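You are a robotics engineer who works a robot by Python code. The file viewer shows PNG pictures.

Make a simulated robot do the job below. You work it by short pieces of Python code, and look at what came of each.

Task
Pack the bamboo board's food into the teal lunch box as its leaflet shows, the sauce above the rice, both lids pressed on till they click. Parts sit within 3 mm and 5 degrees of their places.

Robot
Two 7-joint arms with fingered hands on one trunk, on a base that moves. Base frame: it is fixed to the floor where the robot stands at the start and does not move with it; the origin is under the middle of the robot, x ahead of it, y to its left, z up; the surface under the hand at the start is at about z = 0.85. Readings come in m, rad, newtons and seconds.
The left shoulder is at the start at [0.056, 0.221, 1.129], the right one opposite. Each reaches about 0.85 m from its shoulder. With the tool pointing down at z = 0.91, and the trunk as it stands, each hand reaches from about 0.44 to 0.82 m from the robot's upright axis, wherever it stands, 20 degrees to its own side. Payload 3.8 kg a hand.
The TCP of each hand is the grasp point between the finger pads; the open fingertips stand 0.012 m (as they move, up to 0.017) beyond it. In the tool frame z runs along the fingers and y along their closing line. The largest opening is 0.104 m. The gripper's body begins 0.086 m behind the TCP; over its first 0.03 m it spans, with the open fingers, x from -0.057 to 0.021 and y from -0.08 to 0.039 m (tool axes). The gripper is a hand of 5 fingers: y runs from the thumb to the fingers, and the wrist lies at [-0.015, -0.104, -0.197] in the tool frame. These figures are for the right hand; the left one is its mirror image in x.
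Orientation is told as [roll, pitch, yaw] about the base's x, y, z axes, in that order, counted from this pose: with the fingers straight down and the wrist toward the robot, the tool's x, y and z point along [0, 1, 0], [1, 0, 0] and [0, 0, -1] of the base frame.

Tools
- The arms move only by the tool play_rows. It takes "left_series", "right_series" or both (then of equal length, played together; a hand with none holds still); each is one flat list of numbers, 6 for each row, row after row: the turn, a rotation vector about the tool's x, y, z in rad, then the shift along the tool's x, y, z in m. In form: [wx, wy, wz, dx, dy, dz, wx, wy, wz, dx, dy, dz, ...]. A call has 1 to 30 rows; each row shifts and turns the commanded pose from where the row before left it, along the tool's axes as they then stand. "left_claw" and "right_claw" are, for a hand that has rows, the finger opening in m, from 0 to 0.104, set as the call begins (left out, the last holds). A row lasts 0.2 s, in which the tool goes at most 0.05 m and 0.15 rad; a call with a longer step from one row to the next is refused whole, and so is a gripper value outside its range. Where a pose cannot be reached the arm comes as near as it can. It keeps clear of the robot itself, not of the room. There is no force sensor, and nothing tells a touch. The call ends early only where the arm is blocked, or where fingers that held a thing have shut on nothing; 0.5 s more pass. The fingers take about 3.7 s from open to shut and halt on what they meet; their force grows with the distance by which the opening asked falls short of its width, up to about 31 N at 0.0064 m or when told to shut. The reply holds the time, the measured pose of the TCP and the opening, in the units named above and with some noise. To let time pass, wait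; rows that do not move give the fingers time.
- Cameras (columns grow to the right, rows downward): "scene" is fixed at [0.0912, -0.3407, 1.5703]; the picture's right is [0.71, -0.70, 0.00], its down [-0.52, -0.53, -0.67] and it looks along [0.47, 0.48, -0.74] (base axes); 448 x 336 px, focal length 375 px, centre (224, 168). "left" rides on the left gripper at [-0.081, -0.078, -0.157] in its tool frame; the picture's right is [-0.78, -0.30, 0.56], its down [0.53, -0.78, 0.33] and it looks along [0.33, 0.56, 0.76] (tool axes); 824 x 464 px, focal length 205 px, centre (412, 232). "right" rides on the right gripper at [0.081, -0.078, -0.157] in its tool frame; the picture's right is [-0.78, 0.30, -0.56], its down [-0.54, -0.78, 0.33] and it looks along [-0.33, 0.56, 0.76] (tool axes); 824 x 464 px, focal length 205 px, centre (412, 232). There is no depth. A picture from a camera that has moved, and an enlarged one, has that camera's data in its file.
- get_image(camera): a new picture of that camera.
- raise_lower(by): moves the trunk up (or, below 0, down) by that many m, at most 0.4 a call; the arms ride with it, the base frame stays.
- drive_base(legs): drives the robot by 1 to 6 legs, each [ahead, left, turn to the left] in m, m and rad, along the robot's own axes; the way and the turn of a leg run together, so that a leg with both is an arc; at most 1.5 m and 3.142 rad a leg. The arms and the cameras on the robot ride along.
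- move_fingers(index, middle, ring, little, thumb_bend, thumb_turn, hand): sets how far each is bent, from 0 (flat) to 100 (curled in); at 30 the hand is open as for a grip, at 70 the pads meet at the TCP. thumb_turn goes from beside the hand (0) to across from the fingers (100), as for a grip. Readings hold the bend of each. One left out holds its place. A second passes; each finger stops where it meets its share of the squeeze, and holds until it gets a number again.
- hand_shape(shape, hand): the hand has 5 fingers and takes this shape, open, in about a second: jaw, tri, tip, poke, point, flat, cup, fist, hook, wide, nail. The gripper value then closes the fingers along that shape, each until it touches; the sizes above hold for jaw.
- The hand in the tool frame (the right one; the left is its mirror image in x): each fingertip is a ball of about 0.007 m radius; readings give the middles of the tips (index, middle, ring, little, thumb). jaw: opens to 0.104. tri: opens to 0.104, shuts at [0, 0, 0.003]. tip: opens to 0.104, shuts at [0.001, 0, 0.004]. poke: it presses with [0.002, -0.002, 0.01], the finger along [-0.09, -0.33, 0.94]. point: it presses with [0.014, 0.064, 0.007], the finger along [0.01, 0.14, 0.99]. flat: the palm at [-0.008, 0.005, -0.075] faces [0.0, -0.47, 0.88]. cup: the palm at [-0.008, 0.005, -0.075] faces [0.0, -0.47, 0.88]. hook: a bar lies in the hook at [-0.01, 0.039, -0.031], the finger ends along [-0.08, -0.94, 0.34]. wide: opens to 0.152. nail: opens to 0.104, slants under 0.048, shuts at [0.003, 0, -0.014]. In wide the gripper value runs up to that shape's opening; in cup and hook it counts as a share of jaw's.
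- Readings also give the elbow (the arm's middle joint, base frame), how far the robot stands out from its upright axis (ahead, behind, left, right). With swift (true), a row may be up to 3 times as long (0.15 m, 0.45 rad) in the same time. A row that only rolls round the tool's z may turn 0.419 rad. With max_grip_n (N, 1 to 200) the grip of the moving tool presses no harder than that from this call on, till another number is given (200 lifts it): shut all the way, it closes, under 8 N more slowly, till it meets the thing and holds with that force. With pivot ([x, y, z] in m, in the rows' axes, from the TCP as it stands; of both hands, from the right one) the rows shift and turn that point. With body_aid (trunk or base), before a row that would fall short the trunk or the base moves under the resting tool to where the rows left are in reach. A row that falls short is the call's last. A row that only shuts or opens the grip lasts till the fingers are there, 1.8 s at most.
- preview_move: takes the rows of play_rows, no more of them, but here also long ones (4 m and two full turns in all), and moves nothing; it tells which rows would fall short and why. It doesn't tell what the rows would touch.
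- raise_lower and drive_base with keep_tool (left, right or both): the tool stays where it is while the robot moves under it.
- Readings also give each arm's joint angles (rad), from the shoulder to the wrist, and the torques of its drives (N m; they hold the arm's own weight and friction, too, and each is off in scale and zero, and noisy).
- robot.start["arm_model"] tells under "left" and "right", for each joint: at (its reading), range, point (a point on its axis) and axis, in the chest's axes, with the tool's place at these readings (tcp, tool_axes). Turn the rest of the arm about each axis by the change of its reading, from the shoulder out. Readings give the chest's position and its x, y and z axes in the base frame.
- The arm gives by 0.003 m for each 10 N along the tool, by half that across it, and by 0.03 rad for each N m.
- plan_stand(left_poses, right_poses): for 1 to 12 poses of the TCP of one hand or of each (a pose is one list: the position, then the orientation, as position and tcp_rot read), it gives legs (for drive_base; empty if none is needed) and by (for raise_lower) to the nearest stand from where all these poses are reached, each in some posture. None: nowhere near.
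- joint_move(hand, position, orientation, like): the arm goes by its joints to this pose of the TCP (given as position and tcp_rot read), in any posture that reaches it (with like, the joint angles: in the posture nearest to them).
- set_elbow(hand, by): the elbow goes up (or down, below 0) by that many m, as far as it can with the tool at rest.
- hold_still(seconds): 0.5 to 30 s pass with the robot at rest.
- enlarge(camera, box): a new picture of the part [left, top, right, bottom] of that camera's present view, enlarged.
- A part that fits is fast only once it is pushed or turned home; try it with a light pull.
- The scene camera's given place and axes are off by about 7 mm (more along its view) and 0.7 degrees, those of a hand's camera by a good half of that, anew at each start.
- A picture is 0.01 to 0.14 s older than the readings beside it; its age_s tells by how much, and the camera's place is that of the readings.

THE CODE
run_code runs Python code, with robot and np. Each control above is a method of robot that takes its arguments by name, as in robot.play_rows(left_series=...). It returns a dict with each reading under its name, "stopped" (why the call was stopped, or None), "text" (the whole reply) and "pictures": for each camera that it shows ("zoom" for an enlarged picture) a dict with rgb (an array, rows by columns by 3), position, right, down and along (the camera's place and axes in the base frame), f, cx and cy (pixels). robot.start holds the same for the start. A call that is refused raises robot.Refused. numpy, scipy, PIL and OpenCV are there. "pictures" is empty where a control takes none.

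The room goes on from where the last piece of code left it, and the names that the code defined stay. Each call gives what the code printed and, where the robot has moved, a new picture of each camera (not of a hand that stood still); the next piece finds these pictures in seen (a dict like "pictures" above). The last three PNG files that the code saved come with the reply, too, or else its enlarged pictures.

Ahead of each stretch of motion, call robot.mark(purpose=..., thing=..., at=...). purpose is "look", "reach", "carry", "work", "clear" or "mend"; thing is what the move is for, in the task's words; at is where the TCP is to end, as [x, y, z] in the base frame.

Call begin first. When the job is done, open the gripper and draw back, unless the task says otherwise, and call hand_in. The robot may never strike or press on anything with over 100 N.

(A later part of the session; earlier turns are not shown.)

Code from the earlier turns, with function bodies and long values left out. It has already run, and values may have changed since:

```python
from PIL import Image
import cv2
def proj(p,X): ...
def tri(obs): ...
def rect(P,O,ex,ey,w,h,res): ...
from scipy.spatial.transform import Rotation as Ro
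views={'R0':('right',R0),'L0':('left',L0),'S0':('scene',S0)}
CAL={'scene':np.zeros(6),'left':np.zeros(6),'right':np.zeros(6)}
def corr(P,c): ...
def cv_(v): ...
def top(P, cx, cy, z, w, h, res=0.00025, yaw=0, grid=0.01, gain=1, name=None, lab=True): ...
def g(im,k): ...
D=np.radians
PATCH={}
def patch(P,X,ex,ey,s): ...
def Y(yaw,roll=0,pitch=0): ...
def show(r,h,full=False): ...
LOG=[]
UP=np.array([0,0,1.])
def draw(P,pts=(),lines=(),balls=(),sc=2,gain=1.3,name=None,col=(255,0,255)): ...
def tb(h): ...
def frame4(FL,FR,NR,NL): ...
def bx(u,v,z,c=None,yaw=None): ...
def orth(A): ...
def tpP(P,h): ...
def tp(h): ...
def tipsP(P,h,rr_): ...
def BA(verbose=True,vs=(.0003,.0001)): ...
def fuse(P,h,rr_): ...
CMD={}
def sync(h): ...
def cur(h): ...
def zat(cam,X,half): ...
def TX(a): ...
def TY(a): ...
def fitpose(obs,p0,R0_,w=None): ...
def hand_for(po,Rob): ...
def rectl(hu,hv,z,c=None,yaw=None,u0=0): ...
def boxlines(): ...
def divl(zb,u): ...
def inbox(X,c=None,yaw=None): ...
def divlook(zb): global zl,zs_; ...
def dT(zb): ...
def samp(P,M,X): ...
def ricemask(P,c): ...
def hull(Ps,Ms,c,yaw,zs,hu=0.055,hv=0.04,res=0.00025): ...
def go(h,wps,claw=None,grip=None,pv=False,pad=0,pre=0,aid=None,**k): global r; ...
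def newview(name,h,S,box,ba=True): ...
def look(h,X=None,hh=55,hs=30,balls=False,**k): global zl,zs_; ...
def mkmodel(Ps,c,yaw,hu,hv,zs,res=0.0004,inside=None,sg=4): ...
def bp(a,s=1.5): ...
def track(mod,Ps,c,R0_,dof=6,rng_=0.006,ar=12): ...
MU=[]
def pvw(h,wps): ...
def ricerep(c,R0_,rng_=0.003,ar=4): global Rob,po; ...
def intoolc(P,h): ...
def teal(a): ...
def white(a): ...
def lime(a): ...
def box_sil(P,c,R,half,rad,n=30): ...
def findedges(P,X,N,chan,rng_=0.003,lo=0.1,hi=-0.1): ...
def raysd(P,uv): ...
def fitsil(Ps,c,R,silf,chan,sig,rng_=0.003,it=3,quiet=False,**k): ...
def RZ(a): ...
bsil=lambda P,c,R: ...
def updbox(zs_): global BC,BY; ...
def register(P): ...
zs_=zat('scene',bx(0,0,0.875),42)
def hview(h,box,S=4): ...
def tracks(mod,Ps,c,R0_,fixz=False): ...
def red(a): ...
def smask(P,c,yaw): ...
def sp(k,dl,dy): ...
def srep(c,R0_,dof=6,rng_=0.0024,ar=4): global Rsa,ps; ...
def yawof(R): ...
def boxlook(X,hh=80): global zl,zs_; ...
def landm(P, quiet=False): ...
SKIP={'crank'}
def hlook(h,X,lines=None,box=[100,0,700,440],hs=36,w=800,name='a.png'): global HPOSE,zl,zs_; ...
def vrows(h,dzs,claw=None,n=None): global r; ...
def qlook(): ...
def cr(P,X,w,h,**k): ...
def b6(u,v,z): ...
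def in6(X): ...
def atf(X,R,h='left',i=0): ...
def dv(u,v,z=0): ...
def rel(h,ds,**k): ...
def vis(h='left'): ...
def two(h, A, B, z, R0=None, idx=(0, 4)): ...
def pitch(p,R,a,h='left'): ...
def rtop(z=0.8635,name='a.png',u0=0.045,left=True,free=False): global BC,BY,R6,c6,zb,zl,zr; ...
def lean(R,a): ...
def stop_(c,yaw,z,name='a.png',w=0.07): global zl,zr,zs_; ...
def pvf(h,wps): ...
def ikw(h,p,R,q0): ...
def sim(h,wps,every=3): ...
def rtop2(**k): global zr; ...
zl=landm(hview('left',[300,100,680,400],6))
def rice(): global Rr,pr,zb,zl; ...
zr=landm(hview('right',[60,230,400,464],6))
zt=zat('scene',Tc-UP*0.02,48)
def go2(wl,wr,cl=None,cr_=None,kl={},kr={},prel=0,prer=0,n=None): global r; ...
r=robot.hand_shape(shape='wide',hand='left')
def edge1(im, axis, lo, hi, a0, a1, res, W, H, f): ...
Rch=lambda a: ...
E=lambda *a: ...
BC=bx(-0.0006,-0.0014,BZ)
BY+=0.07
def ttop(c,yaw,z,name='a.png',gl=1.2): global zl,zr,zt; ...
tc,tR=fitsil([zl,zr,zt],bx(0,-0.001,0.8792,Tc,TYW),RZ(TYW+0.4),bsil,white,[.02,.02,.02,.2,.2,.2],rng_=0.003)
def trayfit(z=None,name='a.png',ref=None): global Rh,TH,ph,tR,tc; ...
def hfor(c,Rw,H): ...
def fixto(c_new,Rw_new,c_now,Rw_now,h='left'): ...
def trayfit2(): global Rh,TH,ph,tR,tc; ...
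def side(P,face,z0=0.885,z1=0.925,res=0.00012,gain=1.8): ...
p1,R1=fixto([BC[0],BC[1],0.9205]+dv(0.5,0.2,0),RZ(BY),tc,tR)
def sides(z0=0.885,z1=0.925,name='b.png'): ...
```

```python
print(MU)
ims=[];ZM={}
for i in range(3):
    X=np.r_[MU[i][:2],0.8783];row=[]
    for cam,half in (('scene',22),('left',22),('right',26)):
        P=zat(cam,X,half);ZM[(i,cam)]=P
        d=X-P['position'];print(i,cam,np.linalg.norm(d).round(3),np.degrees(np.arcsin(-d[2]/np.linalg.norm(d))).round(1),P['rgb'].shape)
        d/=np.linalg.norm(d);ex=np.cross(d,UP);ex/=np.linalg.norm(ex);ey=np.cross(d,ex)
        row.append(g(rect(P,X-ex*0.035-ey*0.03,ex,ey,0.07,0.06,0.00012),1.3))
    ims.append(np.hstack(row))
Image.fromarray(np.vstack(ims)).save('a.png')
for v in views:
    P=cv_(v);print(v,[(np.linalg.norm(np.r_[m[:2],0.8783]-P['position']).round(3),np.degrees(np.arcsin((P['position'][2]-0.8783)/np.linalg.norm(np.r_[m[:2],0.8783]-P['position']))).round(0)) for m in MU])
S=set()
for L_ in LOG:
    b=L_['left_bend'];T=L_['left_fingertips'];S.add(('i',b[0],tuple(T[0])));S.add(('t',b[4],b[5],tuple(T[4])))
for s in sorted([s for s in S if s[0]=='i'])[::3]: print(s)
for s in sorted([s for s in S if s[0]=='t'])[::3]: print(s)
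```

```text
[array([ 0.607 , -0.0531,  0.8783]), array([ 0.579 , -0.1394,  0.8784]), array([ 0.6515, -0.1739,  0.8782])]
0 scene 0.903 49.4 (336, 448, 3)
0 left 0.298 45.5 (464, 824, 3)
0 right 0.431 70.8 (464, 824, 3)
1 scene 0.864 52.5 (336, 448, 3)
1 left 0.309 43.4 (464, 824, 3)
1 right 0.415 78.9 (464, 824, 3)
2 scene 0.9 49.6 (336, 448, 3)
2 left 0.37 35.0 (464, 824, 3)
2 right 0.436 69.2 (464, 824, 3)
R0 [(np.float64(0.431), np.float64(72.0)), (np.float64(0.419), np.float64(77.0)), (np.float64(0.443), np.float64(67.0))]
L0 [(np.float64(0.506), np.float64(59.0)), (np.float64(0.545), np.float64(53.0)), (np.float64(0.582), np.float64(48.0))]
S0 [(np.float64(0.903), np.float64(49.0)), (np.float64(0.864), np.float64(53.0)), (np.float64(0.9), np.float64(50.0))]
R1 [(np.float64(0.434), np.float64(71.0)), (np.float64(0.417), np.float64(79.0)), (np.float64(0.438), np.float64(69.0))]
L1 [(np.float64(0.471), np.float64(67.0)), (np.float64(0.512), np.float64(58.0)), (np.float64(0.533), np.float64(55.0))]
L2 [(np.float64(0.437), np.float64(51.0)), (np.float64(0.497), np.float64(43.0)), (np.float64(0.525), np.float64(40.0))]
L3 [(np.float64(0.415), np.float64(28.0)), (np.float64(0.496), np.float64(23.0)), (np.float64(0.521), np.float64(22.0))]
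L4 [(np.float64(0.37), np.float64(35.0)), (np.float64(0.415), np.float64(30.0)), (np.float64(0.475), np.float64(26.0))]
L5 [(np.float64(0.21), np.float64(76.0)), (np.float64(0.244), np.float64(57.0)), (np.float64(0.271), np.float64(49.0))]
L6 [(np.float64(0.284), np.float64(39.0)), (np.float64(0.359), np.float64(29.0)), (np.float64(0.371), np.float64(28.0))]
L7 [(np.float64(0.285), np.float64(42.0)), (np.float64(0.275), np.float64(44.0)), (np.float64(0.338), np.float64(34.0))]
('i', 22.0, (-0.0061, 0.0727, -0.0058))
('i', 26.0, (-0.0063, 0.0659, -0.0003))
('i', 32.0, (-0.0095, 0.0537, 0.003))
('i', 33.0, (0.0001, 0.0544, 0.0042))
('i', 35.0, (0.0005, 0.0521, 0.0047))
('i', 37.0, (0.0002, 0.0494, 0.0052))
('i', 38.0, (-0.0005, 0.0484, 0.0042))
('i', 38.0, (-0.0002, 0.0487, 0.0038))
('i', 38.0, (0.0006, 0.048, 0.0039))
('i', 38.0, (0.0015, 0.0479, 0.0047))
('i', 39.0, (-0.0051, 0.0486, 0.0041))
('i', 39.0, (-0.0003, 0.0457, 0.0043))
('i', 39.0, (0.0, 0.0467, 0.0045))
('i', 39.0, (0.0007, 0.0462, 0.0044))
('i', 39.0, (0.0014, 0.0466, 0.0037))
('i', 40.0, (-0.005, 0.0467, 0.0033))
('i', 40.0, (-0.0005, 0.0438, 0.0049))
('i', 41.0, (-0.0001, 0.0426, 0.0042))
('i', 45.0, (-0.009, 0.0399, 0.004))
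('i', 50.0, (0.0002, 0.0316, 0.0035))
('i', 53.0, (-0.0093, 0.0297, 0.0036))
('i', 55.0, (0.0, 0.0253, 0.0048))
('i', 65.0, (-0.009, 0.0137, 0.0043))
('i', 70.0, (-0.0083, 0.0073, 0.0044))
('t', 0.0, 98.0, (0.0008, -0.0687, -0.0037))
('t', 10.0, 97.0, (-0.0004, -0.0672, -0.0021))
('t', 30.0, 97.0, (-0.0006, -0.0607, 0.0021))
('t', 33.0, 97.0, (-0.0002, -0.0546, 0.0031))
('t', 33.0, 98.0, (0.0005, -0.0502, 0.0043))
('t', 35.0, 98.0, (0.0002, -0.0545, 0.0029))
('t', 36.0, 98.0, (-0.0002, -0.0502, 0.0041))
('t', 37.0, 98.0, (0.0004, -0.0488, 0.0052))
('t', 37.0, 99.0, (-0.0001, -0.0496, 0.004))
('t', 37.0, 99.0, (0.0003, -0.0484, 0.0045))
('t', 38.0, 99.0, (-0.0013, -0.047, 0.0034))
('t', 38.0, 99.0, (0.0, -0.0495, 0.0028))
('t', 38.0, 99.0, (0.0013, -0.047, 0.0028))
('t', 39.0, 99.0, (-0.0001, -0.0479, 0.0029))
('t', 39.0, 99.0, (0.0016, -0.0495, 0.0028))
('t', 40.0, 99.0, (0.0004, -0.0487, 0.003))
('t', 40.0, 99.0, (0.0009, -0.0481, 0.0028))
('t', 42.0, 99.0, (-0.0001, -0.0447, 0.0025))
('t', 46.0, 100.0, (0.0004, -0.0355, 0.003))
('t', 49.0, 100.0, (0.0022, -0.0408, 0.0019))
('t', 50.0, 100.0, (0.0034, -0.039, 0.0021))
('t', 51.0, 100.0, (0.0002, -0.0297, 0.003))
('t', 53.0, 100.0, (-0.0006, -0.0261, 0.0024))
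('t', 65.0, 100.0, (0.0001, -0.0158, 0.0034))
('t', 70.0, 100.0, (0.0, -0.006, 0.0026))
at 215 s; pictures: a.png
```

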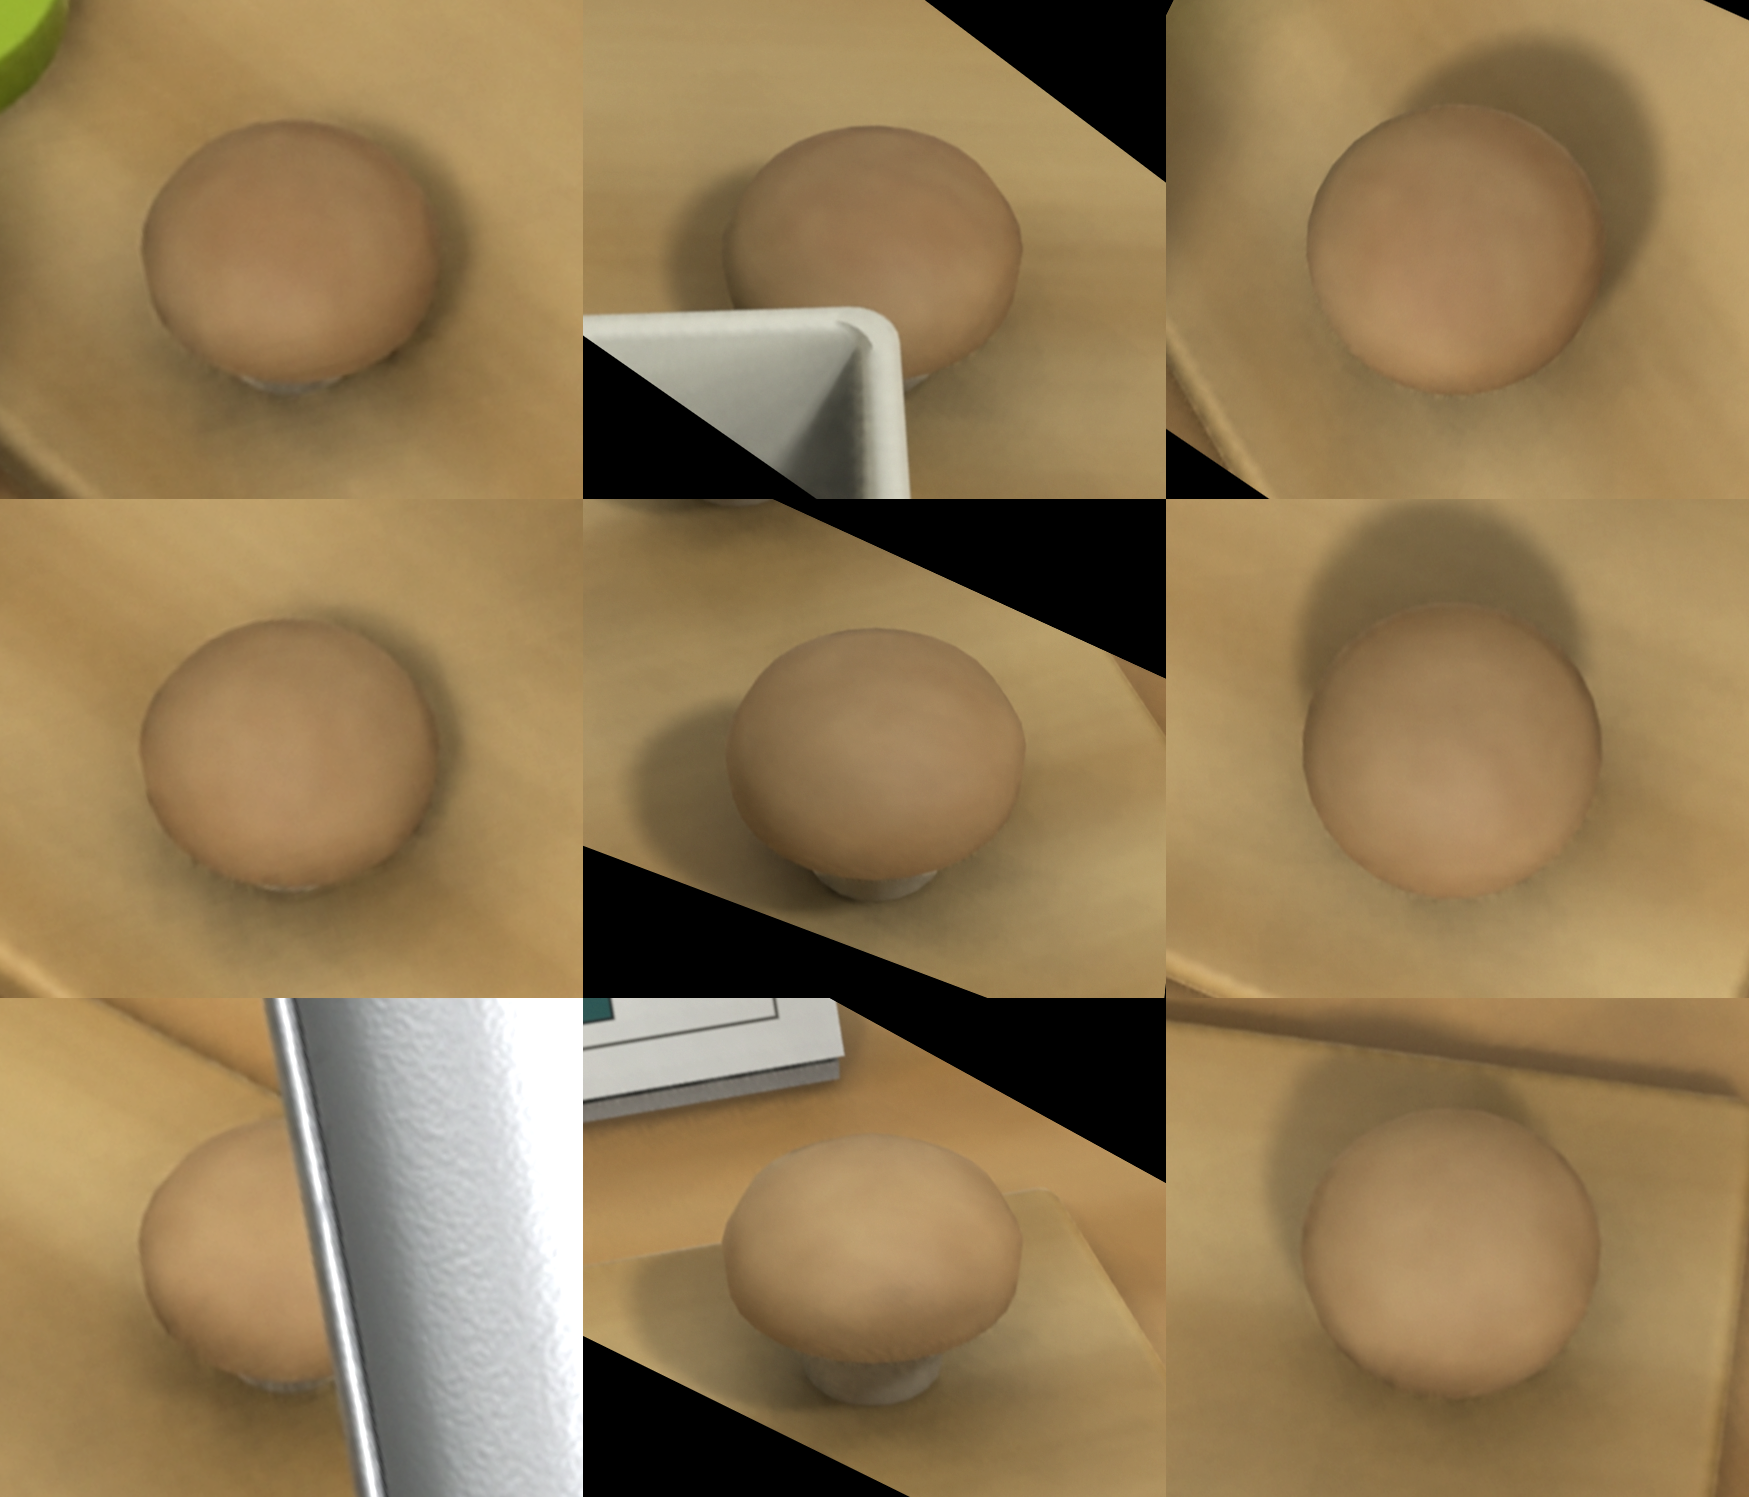

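```python
seenb=set()
for L_ in LOG:
    b=tuple(L_['left_bend'])
    if b[1]>75 and b not in seenb: seenb.add(b);print(b,L_['left_gripper_width'],L_['left_fingertips'])
print(r['right_position'],np.degrees(r['right_tcp_rot']))
HM=np.array([0,0.015,0.0035])
def mp(X,yaw,ln=15,H=None):
    R=lean(Y(yaw),ln);return (np.array(X)-R@(HM if H is None else H),R)
RG=[bx(0.0558,0.0261,0.917),bx(0.0558,-0.0261,0.917),bx(0.0158,0,0.917)]
up=lambda w,h:(w[0]+UP*h,w[1])
p0=up(CMD['left'],0.05)
for ln in (15,10):
  for m,ym,rg,yr in ((2,-50,0,-46),(1,-90,1,-136),(0,-40,2,-14)):
    a=mp(MU[m],ym,ln);b=mp(RG[rg],yr,ln)
    w=[p0,up(a,0.09),a,up(a,0.09),up(b,0.06),b]
    print(ln,m,rg);pvw('left',w)
    if ln==15: sim('left',w,every=5)
```

```text
.007, -0.0666], [0.0004, -0.0477, 0.003]]
(39.0, 97.0, 98.0, 100.0, 41.0, 99.0) 0.0783 [[0.0007, 0.0462, 0.0044], [0.0092, -0.0039, -0.0526], [0.0256, -0.0067, -0.0601], [0.0365, -0.007, -0.0666], [0.0002, -0.046, 0.0022]]
(38.0, 97.0, 98.0, 100.0, 38.0, 99.0) 0.0824 [[-0.0002, 0.0487, 0.0038], [0.0092, -0.0039, -0.0526], [0.0233, -0.0069, -0.0609], [0.0361, -0.0065, -0.0669], [0.0013, -0.047, 0.0028]]
(38.0, 97.0, 98.0, 100.0, 37.0, 99.0) 0.0836 [[0.0008, 0.0482, 0.004], [0.0092, -0.0039, -0.0526], [0.0233, -0.0069, -0.0609], [0.0361, -0.0065, -0.0669], [0.0015, -0.0482, 0.0037]]
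(38.0, 76.0, 98.0, 100.0, 37.0, 98.0) 0.0808 [[0.0, 0.0484, 0.0043], [0.0104, -0.0043, -0.0078], [0.0233, -0.0069, -0.0609], [0.0361, -0.0065, -0.0669], [0.0004, -0.0488, 0.0052]]
(39.0, 93.0, 96.0, 97.0, 40.0, 99.0) 0.0785 [[0.0, 0.0471, 0.0037], [0.0081, -0.0043, -0.0467], [0.0249, -0.0073, -0.0559], [0.0371, -0.0081, -0.0629], [0.0, -0.0482, 0.0031]]
(39.0, 93.0, 95.0, 96.0, 40.0, 99.0) 0.0786 [[0.0, 0.0471, 0.0037], [0.0081, -0.0043, -0.0467], [0.0249, -0.0067, -0.0554], [0.0358, -0.0081, -0.0614], [0.0002, -0.0475, 0.0032]]
(41.0, 94.0, 96.0, 97.0, 42.0, 99.0) 0.0737 [[0.0007, 0.0445, 0.0044], [0.0094, -0.0035, -0.0491], [0.025, -0.0067, -0.0568], [0.0375, -0.008, -0.063], [-0.0001, -0.0447, 0.0025]]
(38.0, 93.0, 95.0, 96.0, 38.0, 99.0) 0.0818 [[0.0015, 0.0479, 0.0047], [0.0081, -0.004, -0.0466], [0.0252, -0.0068, -0.0555], [0.0377, -0.0087, -0.0624], [0.0002, -0.0481, 0.003]]
(39.0, 95.0, 97.0, 98.0, 41.0, 99.0) 0.0787 [[0.0007, 0.0467, 0.0044], [0.0089, -0.0034, -0.0499], [0.0253, -0.0074, -0.0573], [0.0367, -0.0082, -0.0635], [-0.0001, -0.0456, 0.0033]]
(42.0, 95.0, 97.0, 98.0, 43.0, 100.0) 0.0709 [[0.0002, 0.0434, 0.0042], [0.0083, -0.0042, -0.0513], [0.0253, -0.0074, -0.0573], [0.0362, -0.0081, -0.0649], [0.0001, -0.0432, 0.0031]]
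(38.0, 93.0, 95.0, 96.0, 40.0, 99.0) 0.0804 [[-0.0013, 0.0471, 0.0042], [0.0086, -0.0037, -0.0462], [0.0257, -0.0066, -0.0568], [0.0371, -0.0079, -0.0622], [0.0004, -0.0487, 0.003]]
(39.0, 93.0, 95.0, 96.0, 37.0, 99.0) 0.084 [[-0.0003, 0.0467, 0.0036], [0.0094, -0.0038, -0.0478], [0.0257, -0.0066, -0.0568], [0.0371, -0.0079, -0.0622], [0.0003, -0.0489, 0.0034]]
(40.0, 95.0, 97.0, 98.0, 37.0, 99.0) 0.0844 [[-0.0006, 0.0452, 0.0058], [0.0088, -0.0039, -0.0498], [0.0249, -0.0068, -0.058], [0.037, -0.0081, -0.0631], [0.0003, -0.0484, 0.0045]]
(40.0, 94.0, 97.0, 98.0, 37.0, 99.0) 0.085 [[-0.0006, 0.0452, 0.0058], [0.0086, -0.0034, -0.0488], [0.0249, -0.0068, -0.058], [0.0366, -0.008, -0.0634], [-0.0001, -0.0496, 0.004]]
(39.0, 95.0, 97.0, 98.0, 38.0, 99.0) 0.0809 [[0.0014, 0.0466, 0.0037], [0.0088, -0.0041, -0.0497], [0.0252, -0.0061, -0.0581], [0.0371, -0.008, -0.0642], [0.0009, -0.0499, 0.0028]]
(38.0, 95.0, 96.0, 98.0, 38.0, 99.0) 0.0849 [[-0.0001, 0.0478, 0.004], [0.0088, -0.0041, -0.0497], [0.0252, -0.0061, -0.0581], [0.0371, -0.008, -0.0642], [0.0, -0.0495, 0.0028]]
(40.0, 95.0, 97.0, 98.0, 39.0, 99.0) 0.0794 [[-0.0002, 0.0465, 0.0037], [0.0088, -0.0041, -0.0497], [0.0255, -0.0066, -0.0575], [0.0352, -0.008, -0.0637], [0.0016, -0.0495, 0.0028]]
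(40.0, 96.0, 97.0, 98.0, 37.0, 98.0) 0.0818 [[-0.0002, 0.0465, 0.0037], [0.009, -0.0039, -0.0509], [0.025, -0.0062, -0.0586], [0.0359, -0.0081, -0.0643], [-0.0006, -0.0488, 0.0032]]
(38.0, 96.0, 97.0, 98.0, 36.0, 98.0) 0.0867 [[-0.0003, 0.0473, 0.0041], [0.009, -0.0039, -0.0509], [0.025, -0.0062, -0.0586], [0.0359, -0.0081, -0.0643], [-0.0002, -0.0502, 0.0041]]
(37.0, 96.0, 97.0, 98.0, 32.0, 98.0) 0.0934 [[-0.0001, 0.0479, 0.0048], [0.009, -0.0039, -0.0509], [0.025, -0.0062, -0.0586], [0.0359, -0.0081, -0.0643], [-0.0001, -0.0508, 0.0034]]
(39.0, 93.0, 96.0, 97.0, 38.0, 99.0) 0.0816 [[0.0007, 0.0462, 0.0037], [0.009, -0.0041, -0.0484], [0.025, -0.0076, -0.0568], [0.037, -0.0083, -0.0636], [-0.0013, -0.047, 0.0034]]
(33.0, 93.0, 95.0, 96.0, 33.0, 98.0) 0.0948 [[-0.0001, 0.0535, 0.0041], [0.0092, -0.0045, -0.0476], [0.0249, -0.0074, -0.0566], [0.0365, -0.0082, -0.0617], [-0.0003, -0.055, 0.0026]]
(39.0, 97.0, 98.0, 99.0, 39.0, 99.0) 0.0801 [[-0.0008, 0.0459, 0.0043], [0.0085, -0.0041, -0.0533], [0.025, -0.0064, -0.0598], [0.0371, -0.0077, -0.0659], [0.0002, -0.0483, 0.0029]]
(40.0, 97.0, 98.0, 99.0, 39.0, 99.0) 0.0796 [[-0.0008, 0.0459, 0.0043], [0.0085, -0.0041, -0.0533], [0.025, -0.0064, -0.0598], [0.0371, -0.0077, -0.0659], [0.0002, -0.0483, 0.0029]]
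(37.0, 97.0, 98.0, 99.0, 34.0, 98.0) 0.0912 [[0.0002, 0.0494, 0.0052], [0.0085, -0.0041, -0.0533], [0.025, -0.0064, -0.0598], [0.0371, -0.0077, -0.0659], [-0.0004, -0.0502, 0.0041]]
(50.0, 93.0, 95.0, 96.0, 51.0, 100.0) 0.0507 [[0.0002, 0.0317, 0.0034], [0.0088, -0.0041, -0.047], [0.0255, -0.007, -0.0545], [0.0364, -0.0079, -0.0615], [0.0003, -0.0332, 0.0026]]
(39.0, 97.0, 98.0, 99.0, 38.0, 99.0) 0.0825 [[0.0, 0.0467, 0.0045], [0.0087, -0.0047, -0.0528], [0.0246, -0.0066, -0.0598], [0.0367, -0.0069, -0.0656], [-0.0002, -0.0482, 0.0027]]
(40.0, 97.0, 99.0, 99.0, 40.0, 99.0) 0.0772 [[-0.0003, 0.0457, 0.0043], [0.0096, -0.0033, -0.0541], [0.0246, -0.0058, -0.0607], [0.0367, -0.0069, -0.0656], [0.0009, -0.0481, 0.0028]]
(40.0, 97.0, 99.0, 99.0, 39.0, 99.0) 0.078 [[-0.0003, 0.0457, 0.0043], [0.0096, -0.0033, -0.0541], [0.0246, -0.0058, -0.0607], [0.0367, -0.0069, -0.0656], [-0.0001, -0.0482, 0.0028]]
(37.0, 95.0, 97.0, 98.0, 33.0, 98.0) 0.0929 [[-0.0001, 0.048, 0.0048], [0.0083, -0.0034, -0.0502], [0.0249, -0.0068, -0.0578], [0.0363, -0.0083, -0.0637], [0.0005, -0.0502, 0.0043]]
(38.0, 93.0, 95.0, 96.0, 39.0, 99.0) 0.0816 [[-0.0004, 0.0461, 0.0037], [0.0086, -0.004, -0.0471], [0.0254, -0.0078, -0.0543], [0.0354, -0.0085, -0.0623], [-0.0001, -0.0479, 0.0029]]
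(38.0, 93.0, 95.0, 96.0, 39.0, 98.0) 0.0822 [[0.0008, 0.0471, 0.0033], [0.0086, -0.004, -0.0471], [0.0254, -0.0078, -0.0543], [0.0354, -0.0085, -0.0623], [-0.0001, -0.0479, 0.0029]]
(39.0, 93.0, 95.0, 96.0, 39.0, 98.0) 0.0808 [[0.0008, 0.0471, 0.0033], [0.0086, -0.004, -0.0471], [0.0254, -0.0078, -0.0543], [0.0354, -0.0085, -0.0623], [-0.0001, -0.0479, 0.0029]]
[0.5431, -0.2543, 1.1252] [ -0.0573   0.1719 -22.2881]
15 2 0
every row is in reach
0 [0.503 0.061 0.929] [ 1.99  0.73 -1.82  2.36  1.02 -1.52  1.82] 0.0 0.15 [0.507 0.409 1.184]
5 [ 0.559 -0.03   0.976] [ 2.08  0.49 -1.8   1.96  1.15 -1.36  1.41] 0.0 0.55 [0.508 0.34  1.218]
10 [ 0.641 -0.163  0.925] [ 1.87  0.07 -1.8   1.21  1.14 -1.07  0.75] 0.0 0.47 [0.494 0.216 1.164]
15 [ 0.579 -0.081  0.976] [ 1.97  0.36 -1.72  1.75  1.11 -1.29  0.96] 0.0 0.72 [0.512 0.299 1.195]
20 [0.504 0.016 0.94 ] [ 1.99  0.6  -1.78  2.25  1.   -1.41  1.23] 0.0 0.26 [0.513 0.372 1.189]
22 [0.504 0.016 0.92 ] [ 1.95  0.6  -1.82  2.25  0.94 -1.39  1.26] 0.0 0.27 [0.515 0.369 1.18 ]
15 1 1
every row is in reach
0 [0.503 0.061 0.929] [ 1.99  0.73 -1.82  2.36  1.02 -1.52  1.82] 0.0 0.15 [0.507 0.409 1.184]
5 [0.522 0.013 0.977] [ 2.11  0.68 -1.79  2.22  1.12 -1.32  1.42] 0.0 0.29 [0.503 0.396 1.216]
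10 [ 0.56  -0.08   0.973] [ 2.03  0.51 -1.79  1.85  1.27 -0.92  0.59] 0.0 0.66 [0.512 0.344 1.205]
15 [ 0.578 -0.124  0.925] [ 1.91  0.38 -1.81  1.61  1.41 -0.76  0.09] 0.0 0.76 [0.517 0.304 1.173]
20 [ 0.511 -0.026  0.977] [ 1.9   0.75 -1.64  1.96  1.84 -0.89 -0.63] 0.0 0.56 [0.509 0.412 1.169]
25 [0.475 0.029 0.927] [ 1.77  0.91 -1.64  2.1   1.94 -0.92 -1.02] 0.0 0.42 [0.496 0.455 1.136]
26 [0.475 0.029 0.92 ] [ 1.76  0.91 -1.65  2.1   1.93 -0.91 -1.02] 0.0 0.42 [0.496 0.455 1.134]
15 0 2
every row is in reach
0 [0.503 0.061 0.929] [ 1.99  0.73 -1.82  2.36  1.02 -1.52  1.82] 0.0 0.15 [0.507 0.409 1.184]
5 [ 0.563 -0.008  0.974] [ 2.1   0.53 -1.82  2.    1.15 -1.37  1.34] 0.0 0.51 [0.507 0.354 1.22 ]
10 [ 0.591 -0.041  0.962] [ 2.07  0.42 -1.85  1.83  1.13 -1.28  1.12] 0.0 0.68 [0.509 0.322 1.215]
15 [0.484 0.053 0.957] [ 2.38  0.38 -2.01  2.23  1.4  -1.5   1.83] 0.0 0.28 [0.474 0.324 1.29 ]
18 [0.484 0.053 0.92 ] [ 2.3   0.35 -2.07  2.23  1.3  -1.48  1.91] 0.0 0.28 [0.485 0.311 1.271]
10 2 0
every row is in reach
10 1 1
every row is in reach
10 0 2
every row is in reach
at 215 s; pictures: scene
```

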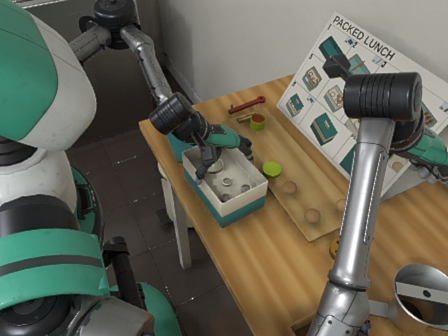

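```python
p,R=CMD['left'];tgt=p+UP*0.05+dv(8,0)
robot.mark(purpose="clear",thing="white tray",at=[float(x) for x in tgt])
go('left',[(p+UP*0.03,R),(tgt,R)],claw=0.134,pre=3,first=0.008,end=0.015)
if not r['stopped']:
    r=robot.hand_shape(shape='tip',hand='left');show(r,'left')
ttop(BC,BY,0.940);sides()
Image.fromarray(top(zr if False else zat('right',MU[2],70),MU[2][0],MU[2][1],0.8615,0.24,0.2,res=0.0003,gain=1.3)).save('c.png')
```

```text
t 217.6 stop None left [0.4994 0.0533 0.9809] [ -0.4   -0.17 -13.92] w 0.134 bend [22.0, 22.0, 20.0, 13.0, 0.0, 100.0]
  q [1.937, 0.728, -1.59, 2.335, 1.122, -1.658, 1.73] tq [11.08, -0.76, 8.15, -0.32, -0.88, -0.27, 0.01] chest [0.1081, 0.1455, 1.1368]
  tips [[-0.0059, 0.0738, -0.0067], [0.0107, 0.0734, -0.0047], [0.028, 0.0754, -0.0089], [0.0433, 0.0683, -0.0273], [-0.0006, -0.0749, -0.0063]]
  rows 7 err mm [-1.5  0.9  2.5] [-0.11 -0.04  0.28]
t 218.5 stop None left [0.4995 0.0529 0.9806] [ -0.46  -0.29 -14.04] w 0.097 bend [30.0, 92.0, 93.0, 93.0, 25.0, 97.0]
  q [1.936, 0.726, -1.59, 2.334, 1.121, -1.656, 1.73] tq [11.89, -0.69, 8.3, -0.18, -0.78, -0.28, 0.01] chest [0.1081, 0.1455, 1.1368]
  tips [[0.0004, 0.0603, 0.003], [0.009, -0.0035, -0.0456], [0.025, -0.0071, -0.0526], [0.0363, -0.0092, -0.0573], [-0.0001, -0.0601, 0.0009]]
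at 235 s; pictures: scene, left, a.png, b.png, c.png
```

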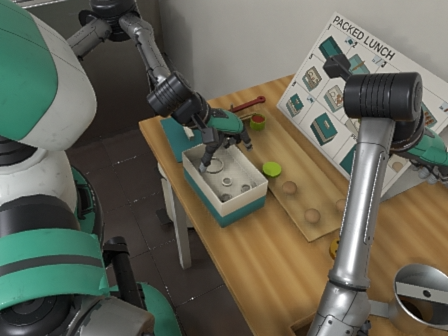

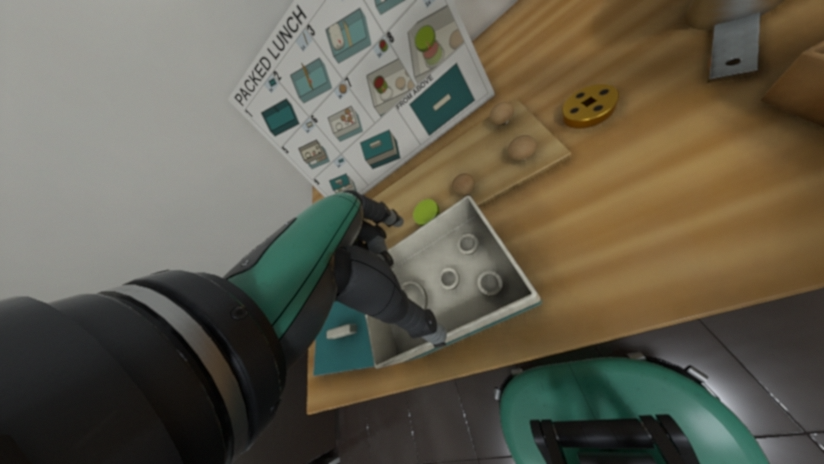

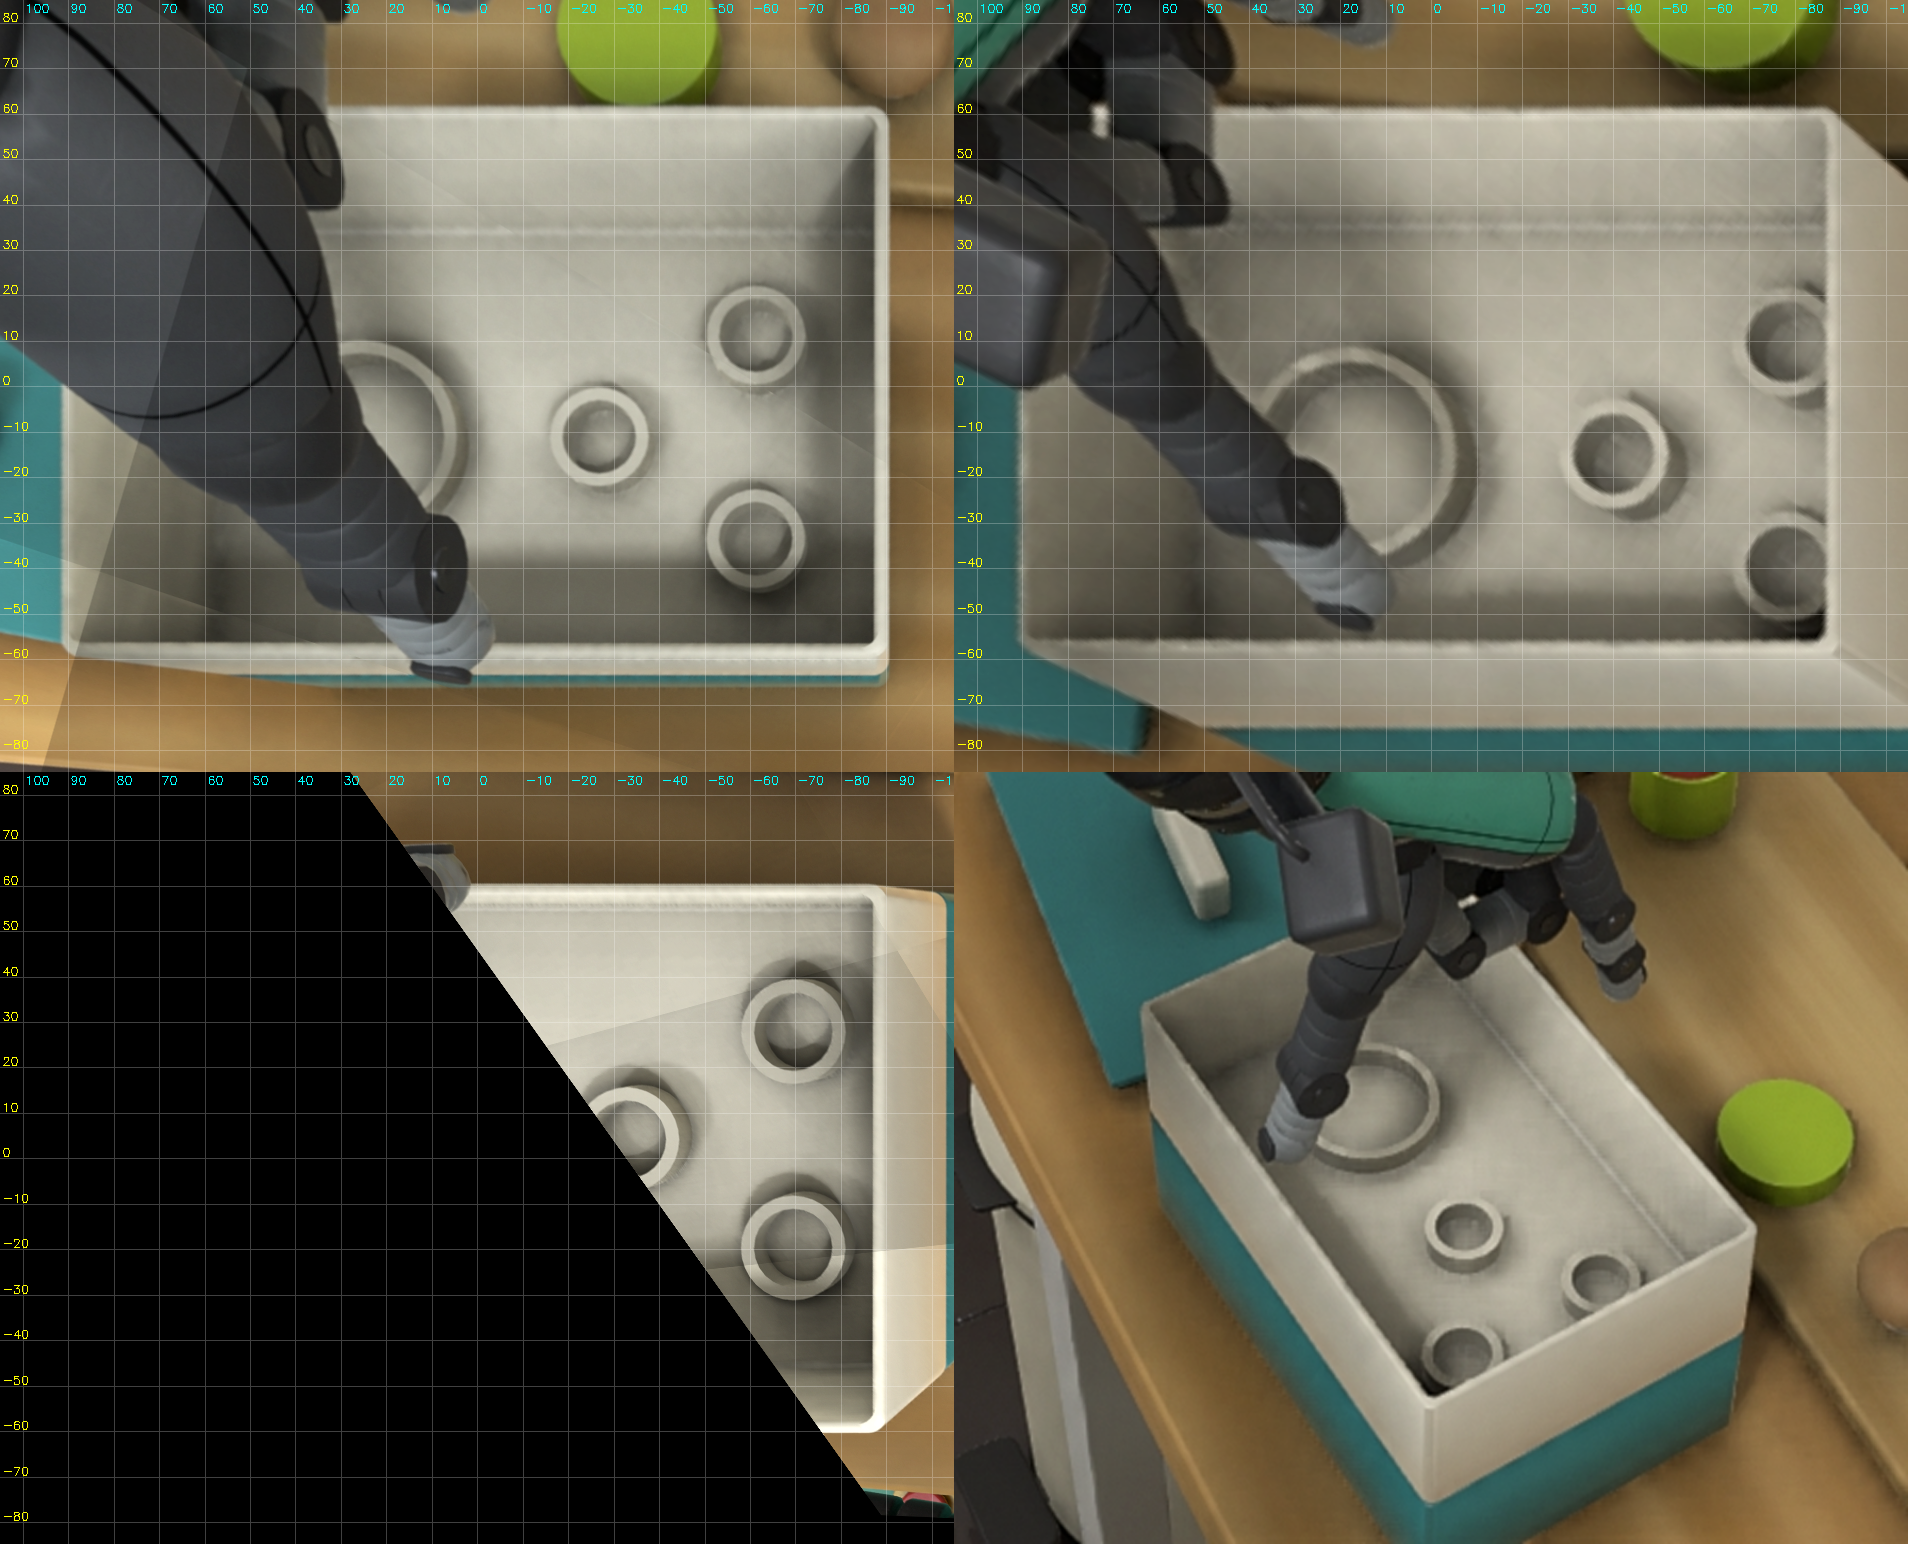

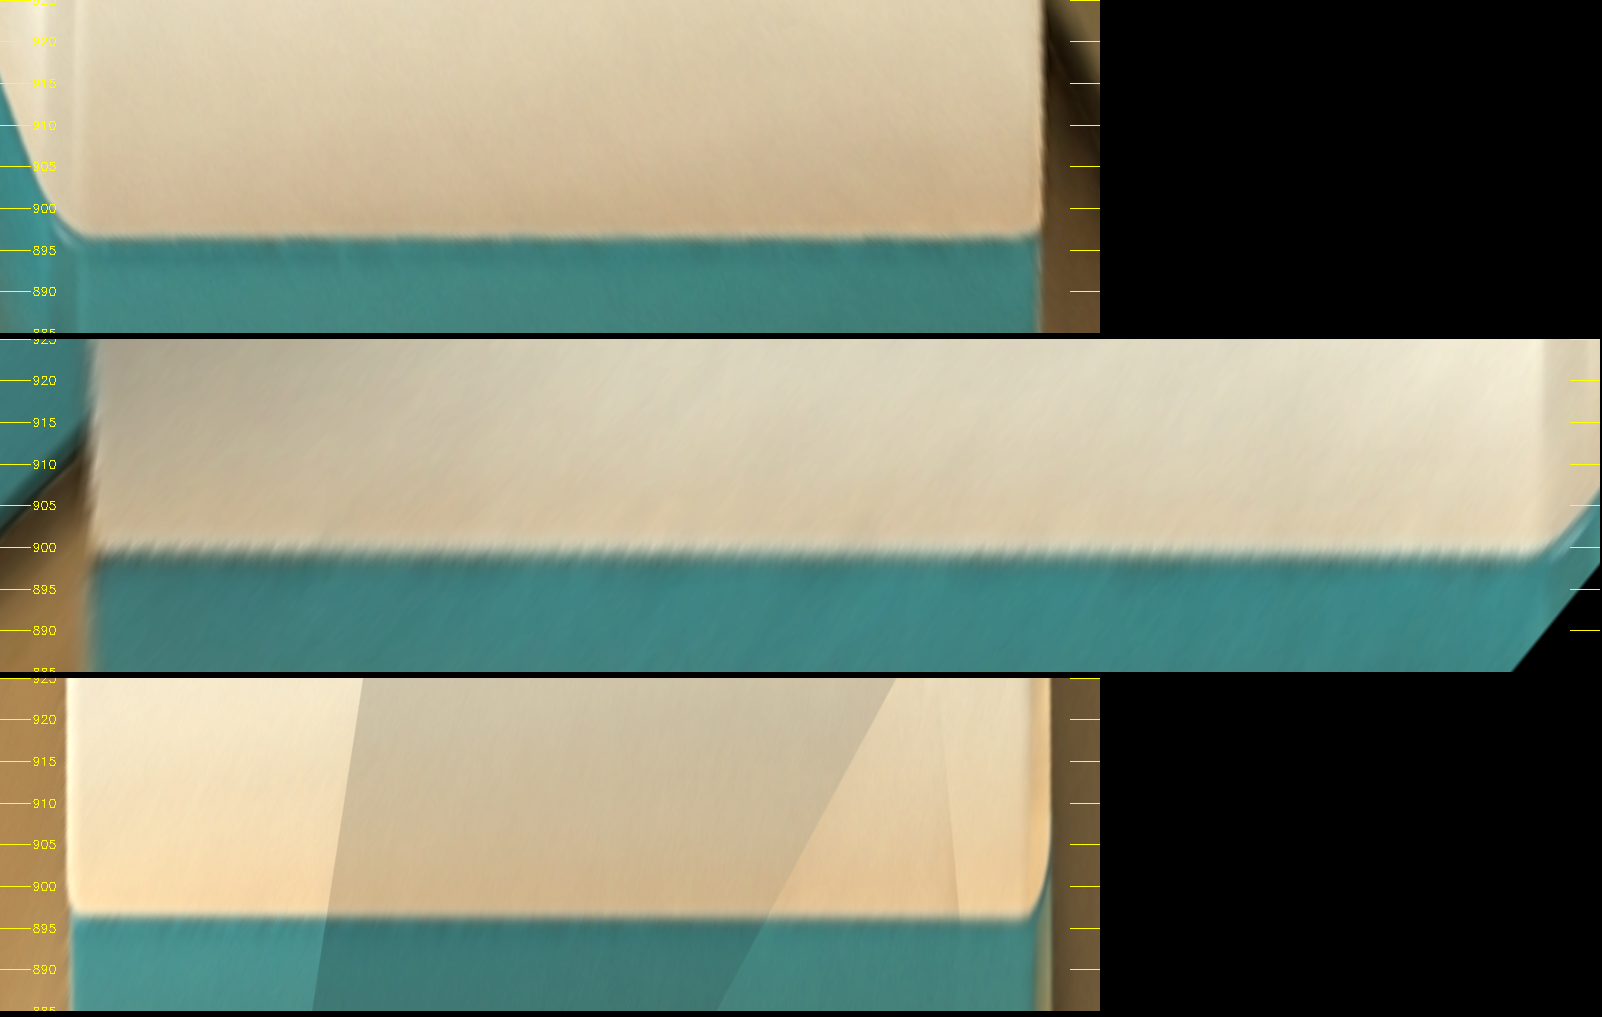

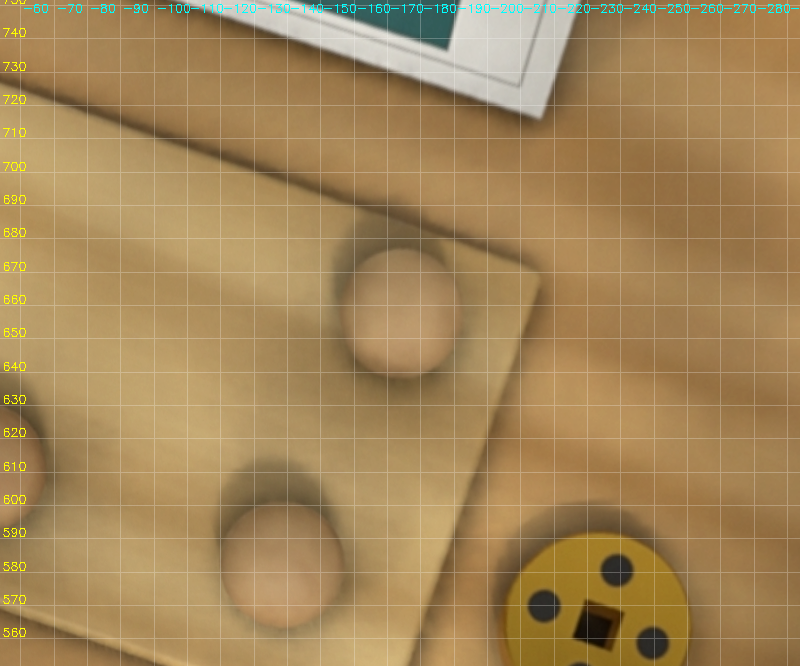

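```python
from scipy.ndimage import map_coordinates
from scipy.optimize import minimize
def ringfit(P,X,ri=9.5,ro=12.5,mask=None):
    res=0.0001;n=int((ro+6)*10);eu=dv(1000,0);ev=dv(0,1000)
    im=cv2.GaussianBlur(rect(P,X-eu*n*res-ev*n*res,eu,ev,2*n*res+1e-6,2*n*res+1e-6,res).astype(np.float32).mean(2),(0,0),2)
    t=np.linspace(0,2*np.pi,90,endpoint=False)
    if mask is not None: t=t[mask(t)]
    def sc(c):
        f=lambda rr:map_coordinates(im,[n+(c[1]+rr*np.sin(t))*10,n+(c[0]+rr*np.cos(t))*10],order=1)
        return -(np.tanh((f(ri+.4)-f(ri-.4))/15).sum()+np.tanh((f(ro-.4)-f(ro+.4))/15).sum())
    best=min(((sc((a,b)),a,b) for a in np.arange(-3,3.1,.5) for b in np.arange(-3,3.1,.5)))
    c=minimize(sc,best[1:],method='Nelder-Mead',options=dict(initial_simplex=np.array(best[1:])+np.array([[0,0],[.3,0],[0,.3]]))).x
    return X+dv(*c)
RT=[];RV=[]
for (u,v) in ((55.8,26.1),(55.8,-26.1),(15.8,0)):
    X=bx(u*1e-3,v*1e-3,0.905);F=[ringfit(P,X) for P in (zl,zt,zr)]
    T,e=tri([(P,*proj(P,f)) for P,f in zip((zl,zt,zr),F)]);RT.append(T);RV.append(F)
    print([inbox(f)[:2].round(1) for f in F],inbox(T).round(1),e)
ZT0=(zl,zt,zr)
I=[top(P,*bx(0.03,0,0)[:2],0.905,0.11,0.11,res=0.00018,yaw=D(BY),gain=1.1) for P in ZT0]
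Image.fromarray(np.hstack(I)).save('a.png')
print(SKIP,list(PATCH))
```

```text
[array([55.9, 27.5]), array([55.1, 27.6]), array([55.6, 26.1])] [ 56.4  26.4 907.2] [0.0002, 0.0001, 0.0001]
[array([ 55.9, -25.1]), array([ 55.2, -24.5]), array([ 55.5, -26. ])] [ 56.3 -25.5 907. ] [0.0002, 0.0002, 0.0001]
[array([15.4,  1.2]), array([15. ,  1.6]), array([15.4,  0.2])] [ 16.3   0.5 907. ] [0.0002, 0.0002, 0.0002]
{'crank'} ['p00', 'p01', 'p02', 'p03', 'p04', 'p05', 'p06', 'p07', 'p08', 'p09', 'p10', 'p11', 'p12', 'p13', 'p14', 'p15', 'p16', 'y1', 'y2', 'y3', 'y4', 'crank', 'lFL', 'lNL', 'lNR', 'st1', 'st2']
at 235 s; pictures: a.png
```

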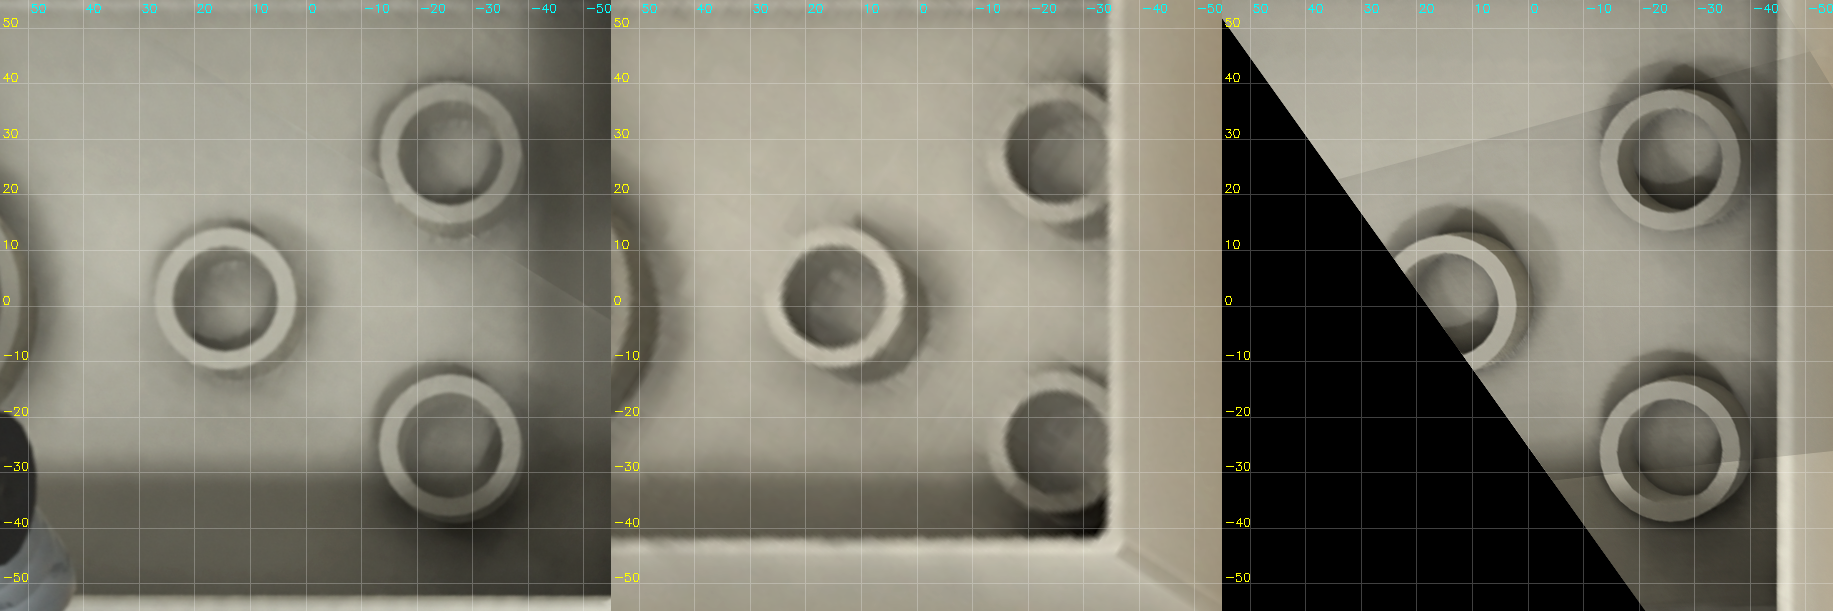

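```python
HM=np.array([0,0.013,0.0035])
a=mp(MU[2],-46)
robot.mark(purpose="reach",thing="mushroom",at=[float(x) for x in a[0]])
go('left',[(a[0]+UP*0.085+np.array([-0.02,0.03,0]),a[1]),up(a,0.022)],claw=0.069,grip=2.0,blend=0.05)
r=robot.move_fingers(hand='left',thumb_bend=62.5);show(r,'left')
def mview(X,name='a.png',gain=1.3,S=5):
    global zl,zr,zs_
    zs_=zat('scene',X,28);zr=landm(hview('right',[0,100,450,464],S),True);zl=landm(hview('left',[100,0,700,400],4),True)
    ph,Rh=tpP(corr(zl,-CAL['left']),'left');print('vis-cmd',((ph-CMD['left'][0])*1000).round(1),np.degrees(Ro.from_matrix(Rh@CMD['left'][1].T).as_rotvec()).round(2))
    T=ph+np.array(r['left_fingertips'])@Rh.T
    yaw=np.arctan2(Rh[1,1],Rh[0,1])
    for i in (0,4): print((RZ(-np.degrees(yaw))@(T[i]-X)*1000).round(1))
    row=[]
    for P in (zl,zs_,zr):
        d=X-P['position'];L=np.linalg.norm(d);d/=L;ex=np.cross(d,UP);ex/=np.linalg.norm(ex);ey=np.cross(d,ex)
        res=0.00015;im=rect(P,X-ex*0.048-ey*0.048,ex,ey,0.096,0.096,res)
        Q=dict(rgb=im,position=P['position'],right=ex,down=ey,along=d,f=L/res,cx=320.5,cy=320.5)
        row.append(draw(Q,lines=mlines(Q,X),balls=[(T[0],.0068),(T[4],.0078)],sc=1,gain=gain))
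    Image.fromarray(np.hstack(row)).save(name);return ph,Rh
def cap_sil(P,c,R,n=72):
    A=np.array([.018,.018,.011]);o=(R.T@(P['position']-c))/A;L=np.linalg.norm(o);d=o/L
    a=np.cross(d,[0.01,0.02,1]);a/=np.linalg.norm(a);b=np.cross(d,a);t=np.linspace(0,2*np.pi,n)[:,None]
    S=d/L+np.sqrt(1-1/L**2)*(a*np.cos(t)+b*np.sin(t));N=S/A
    return S*A,N/np.linalg.norm(N,axis=1)[:,None]
def circ(c,rad,R=np.eye(3),n=60):
    t=np.linspace(0,2*np.pi,n);return np.array(c)+np.c_[np.cos(t),np.sin(t),0*t]@R.T*rad
def mlines(P,c,R=np.eye(3)): return [c+cap_sil(P,c,R)[0]@R.T,circ(c-R[:,2]*0.017,0.0085,R)]
ph,Rh=mview(MU[2])
```

```text
t 238.3 stop None left [ 0.639  -0.1641  0.9023] [ 15.18   0.06 -45.95] w 0.0728 bend [43.0, 93.0, 95.0, 96.0, 41.0, 100.0]
  q [1.768, 0.044, -1.721, 1.182, 1.011, -1.15, 0.812] tq [16.99, 0.8, 8.33, 0.74, -0.73, 0.14, 0.09] chest [0.1083, 0.1452, 1.1361]
  tips [[-0.0001, 0.0413, 0.0039], [0.0076, -0.0036, -0.0476], [0.025, -0.0071, -0.0545], [0.0372, -0.0076, -0.0618], [-0.0002, -0.0429, 0.0036]]
  rows 11 err mm [-2.2  0.9 -0.5] [ 0.2  -0.11  0.07]
t 239.6 stop None left [ 0.6389 -0.1638  0.9023] [ 15.13   0.06 -45.78] w 0.0571 bend [43.0, 93.0, 95.0, 96.0, 46.0, 100.0]
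  q [1.768, 0.045, -1.721, 1.183, 1.011, -1.15, 0.813] tq [17.09, 0.52, 8.44, 0.55, -0.69, 0.06, 0.06] chest [0.1083, 0.1453, 1.1361]
  tips [[-0.0001, 0.0413, 0.0039], [0.0076, -0.0036, -0.0476], [0.025, -0.0071, -0.0545], [0.0372, -0.0076, -0.0618], [-0.0021, -0.0309, 0.004]]
vis-cmd [-2.2  0.5 -0.1] [ 0.1  -0.01  0.12]
[26.4 -1.2 21.4]
[-45.8  -3.1  20.9]
at 240 s; pictures: scene, left, a.png
```

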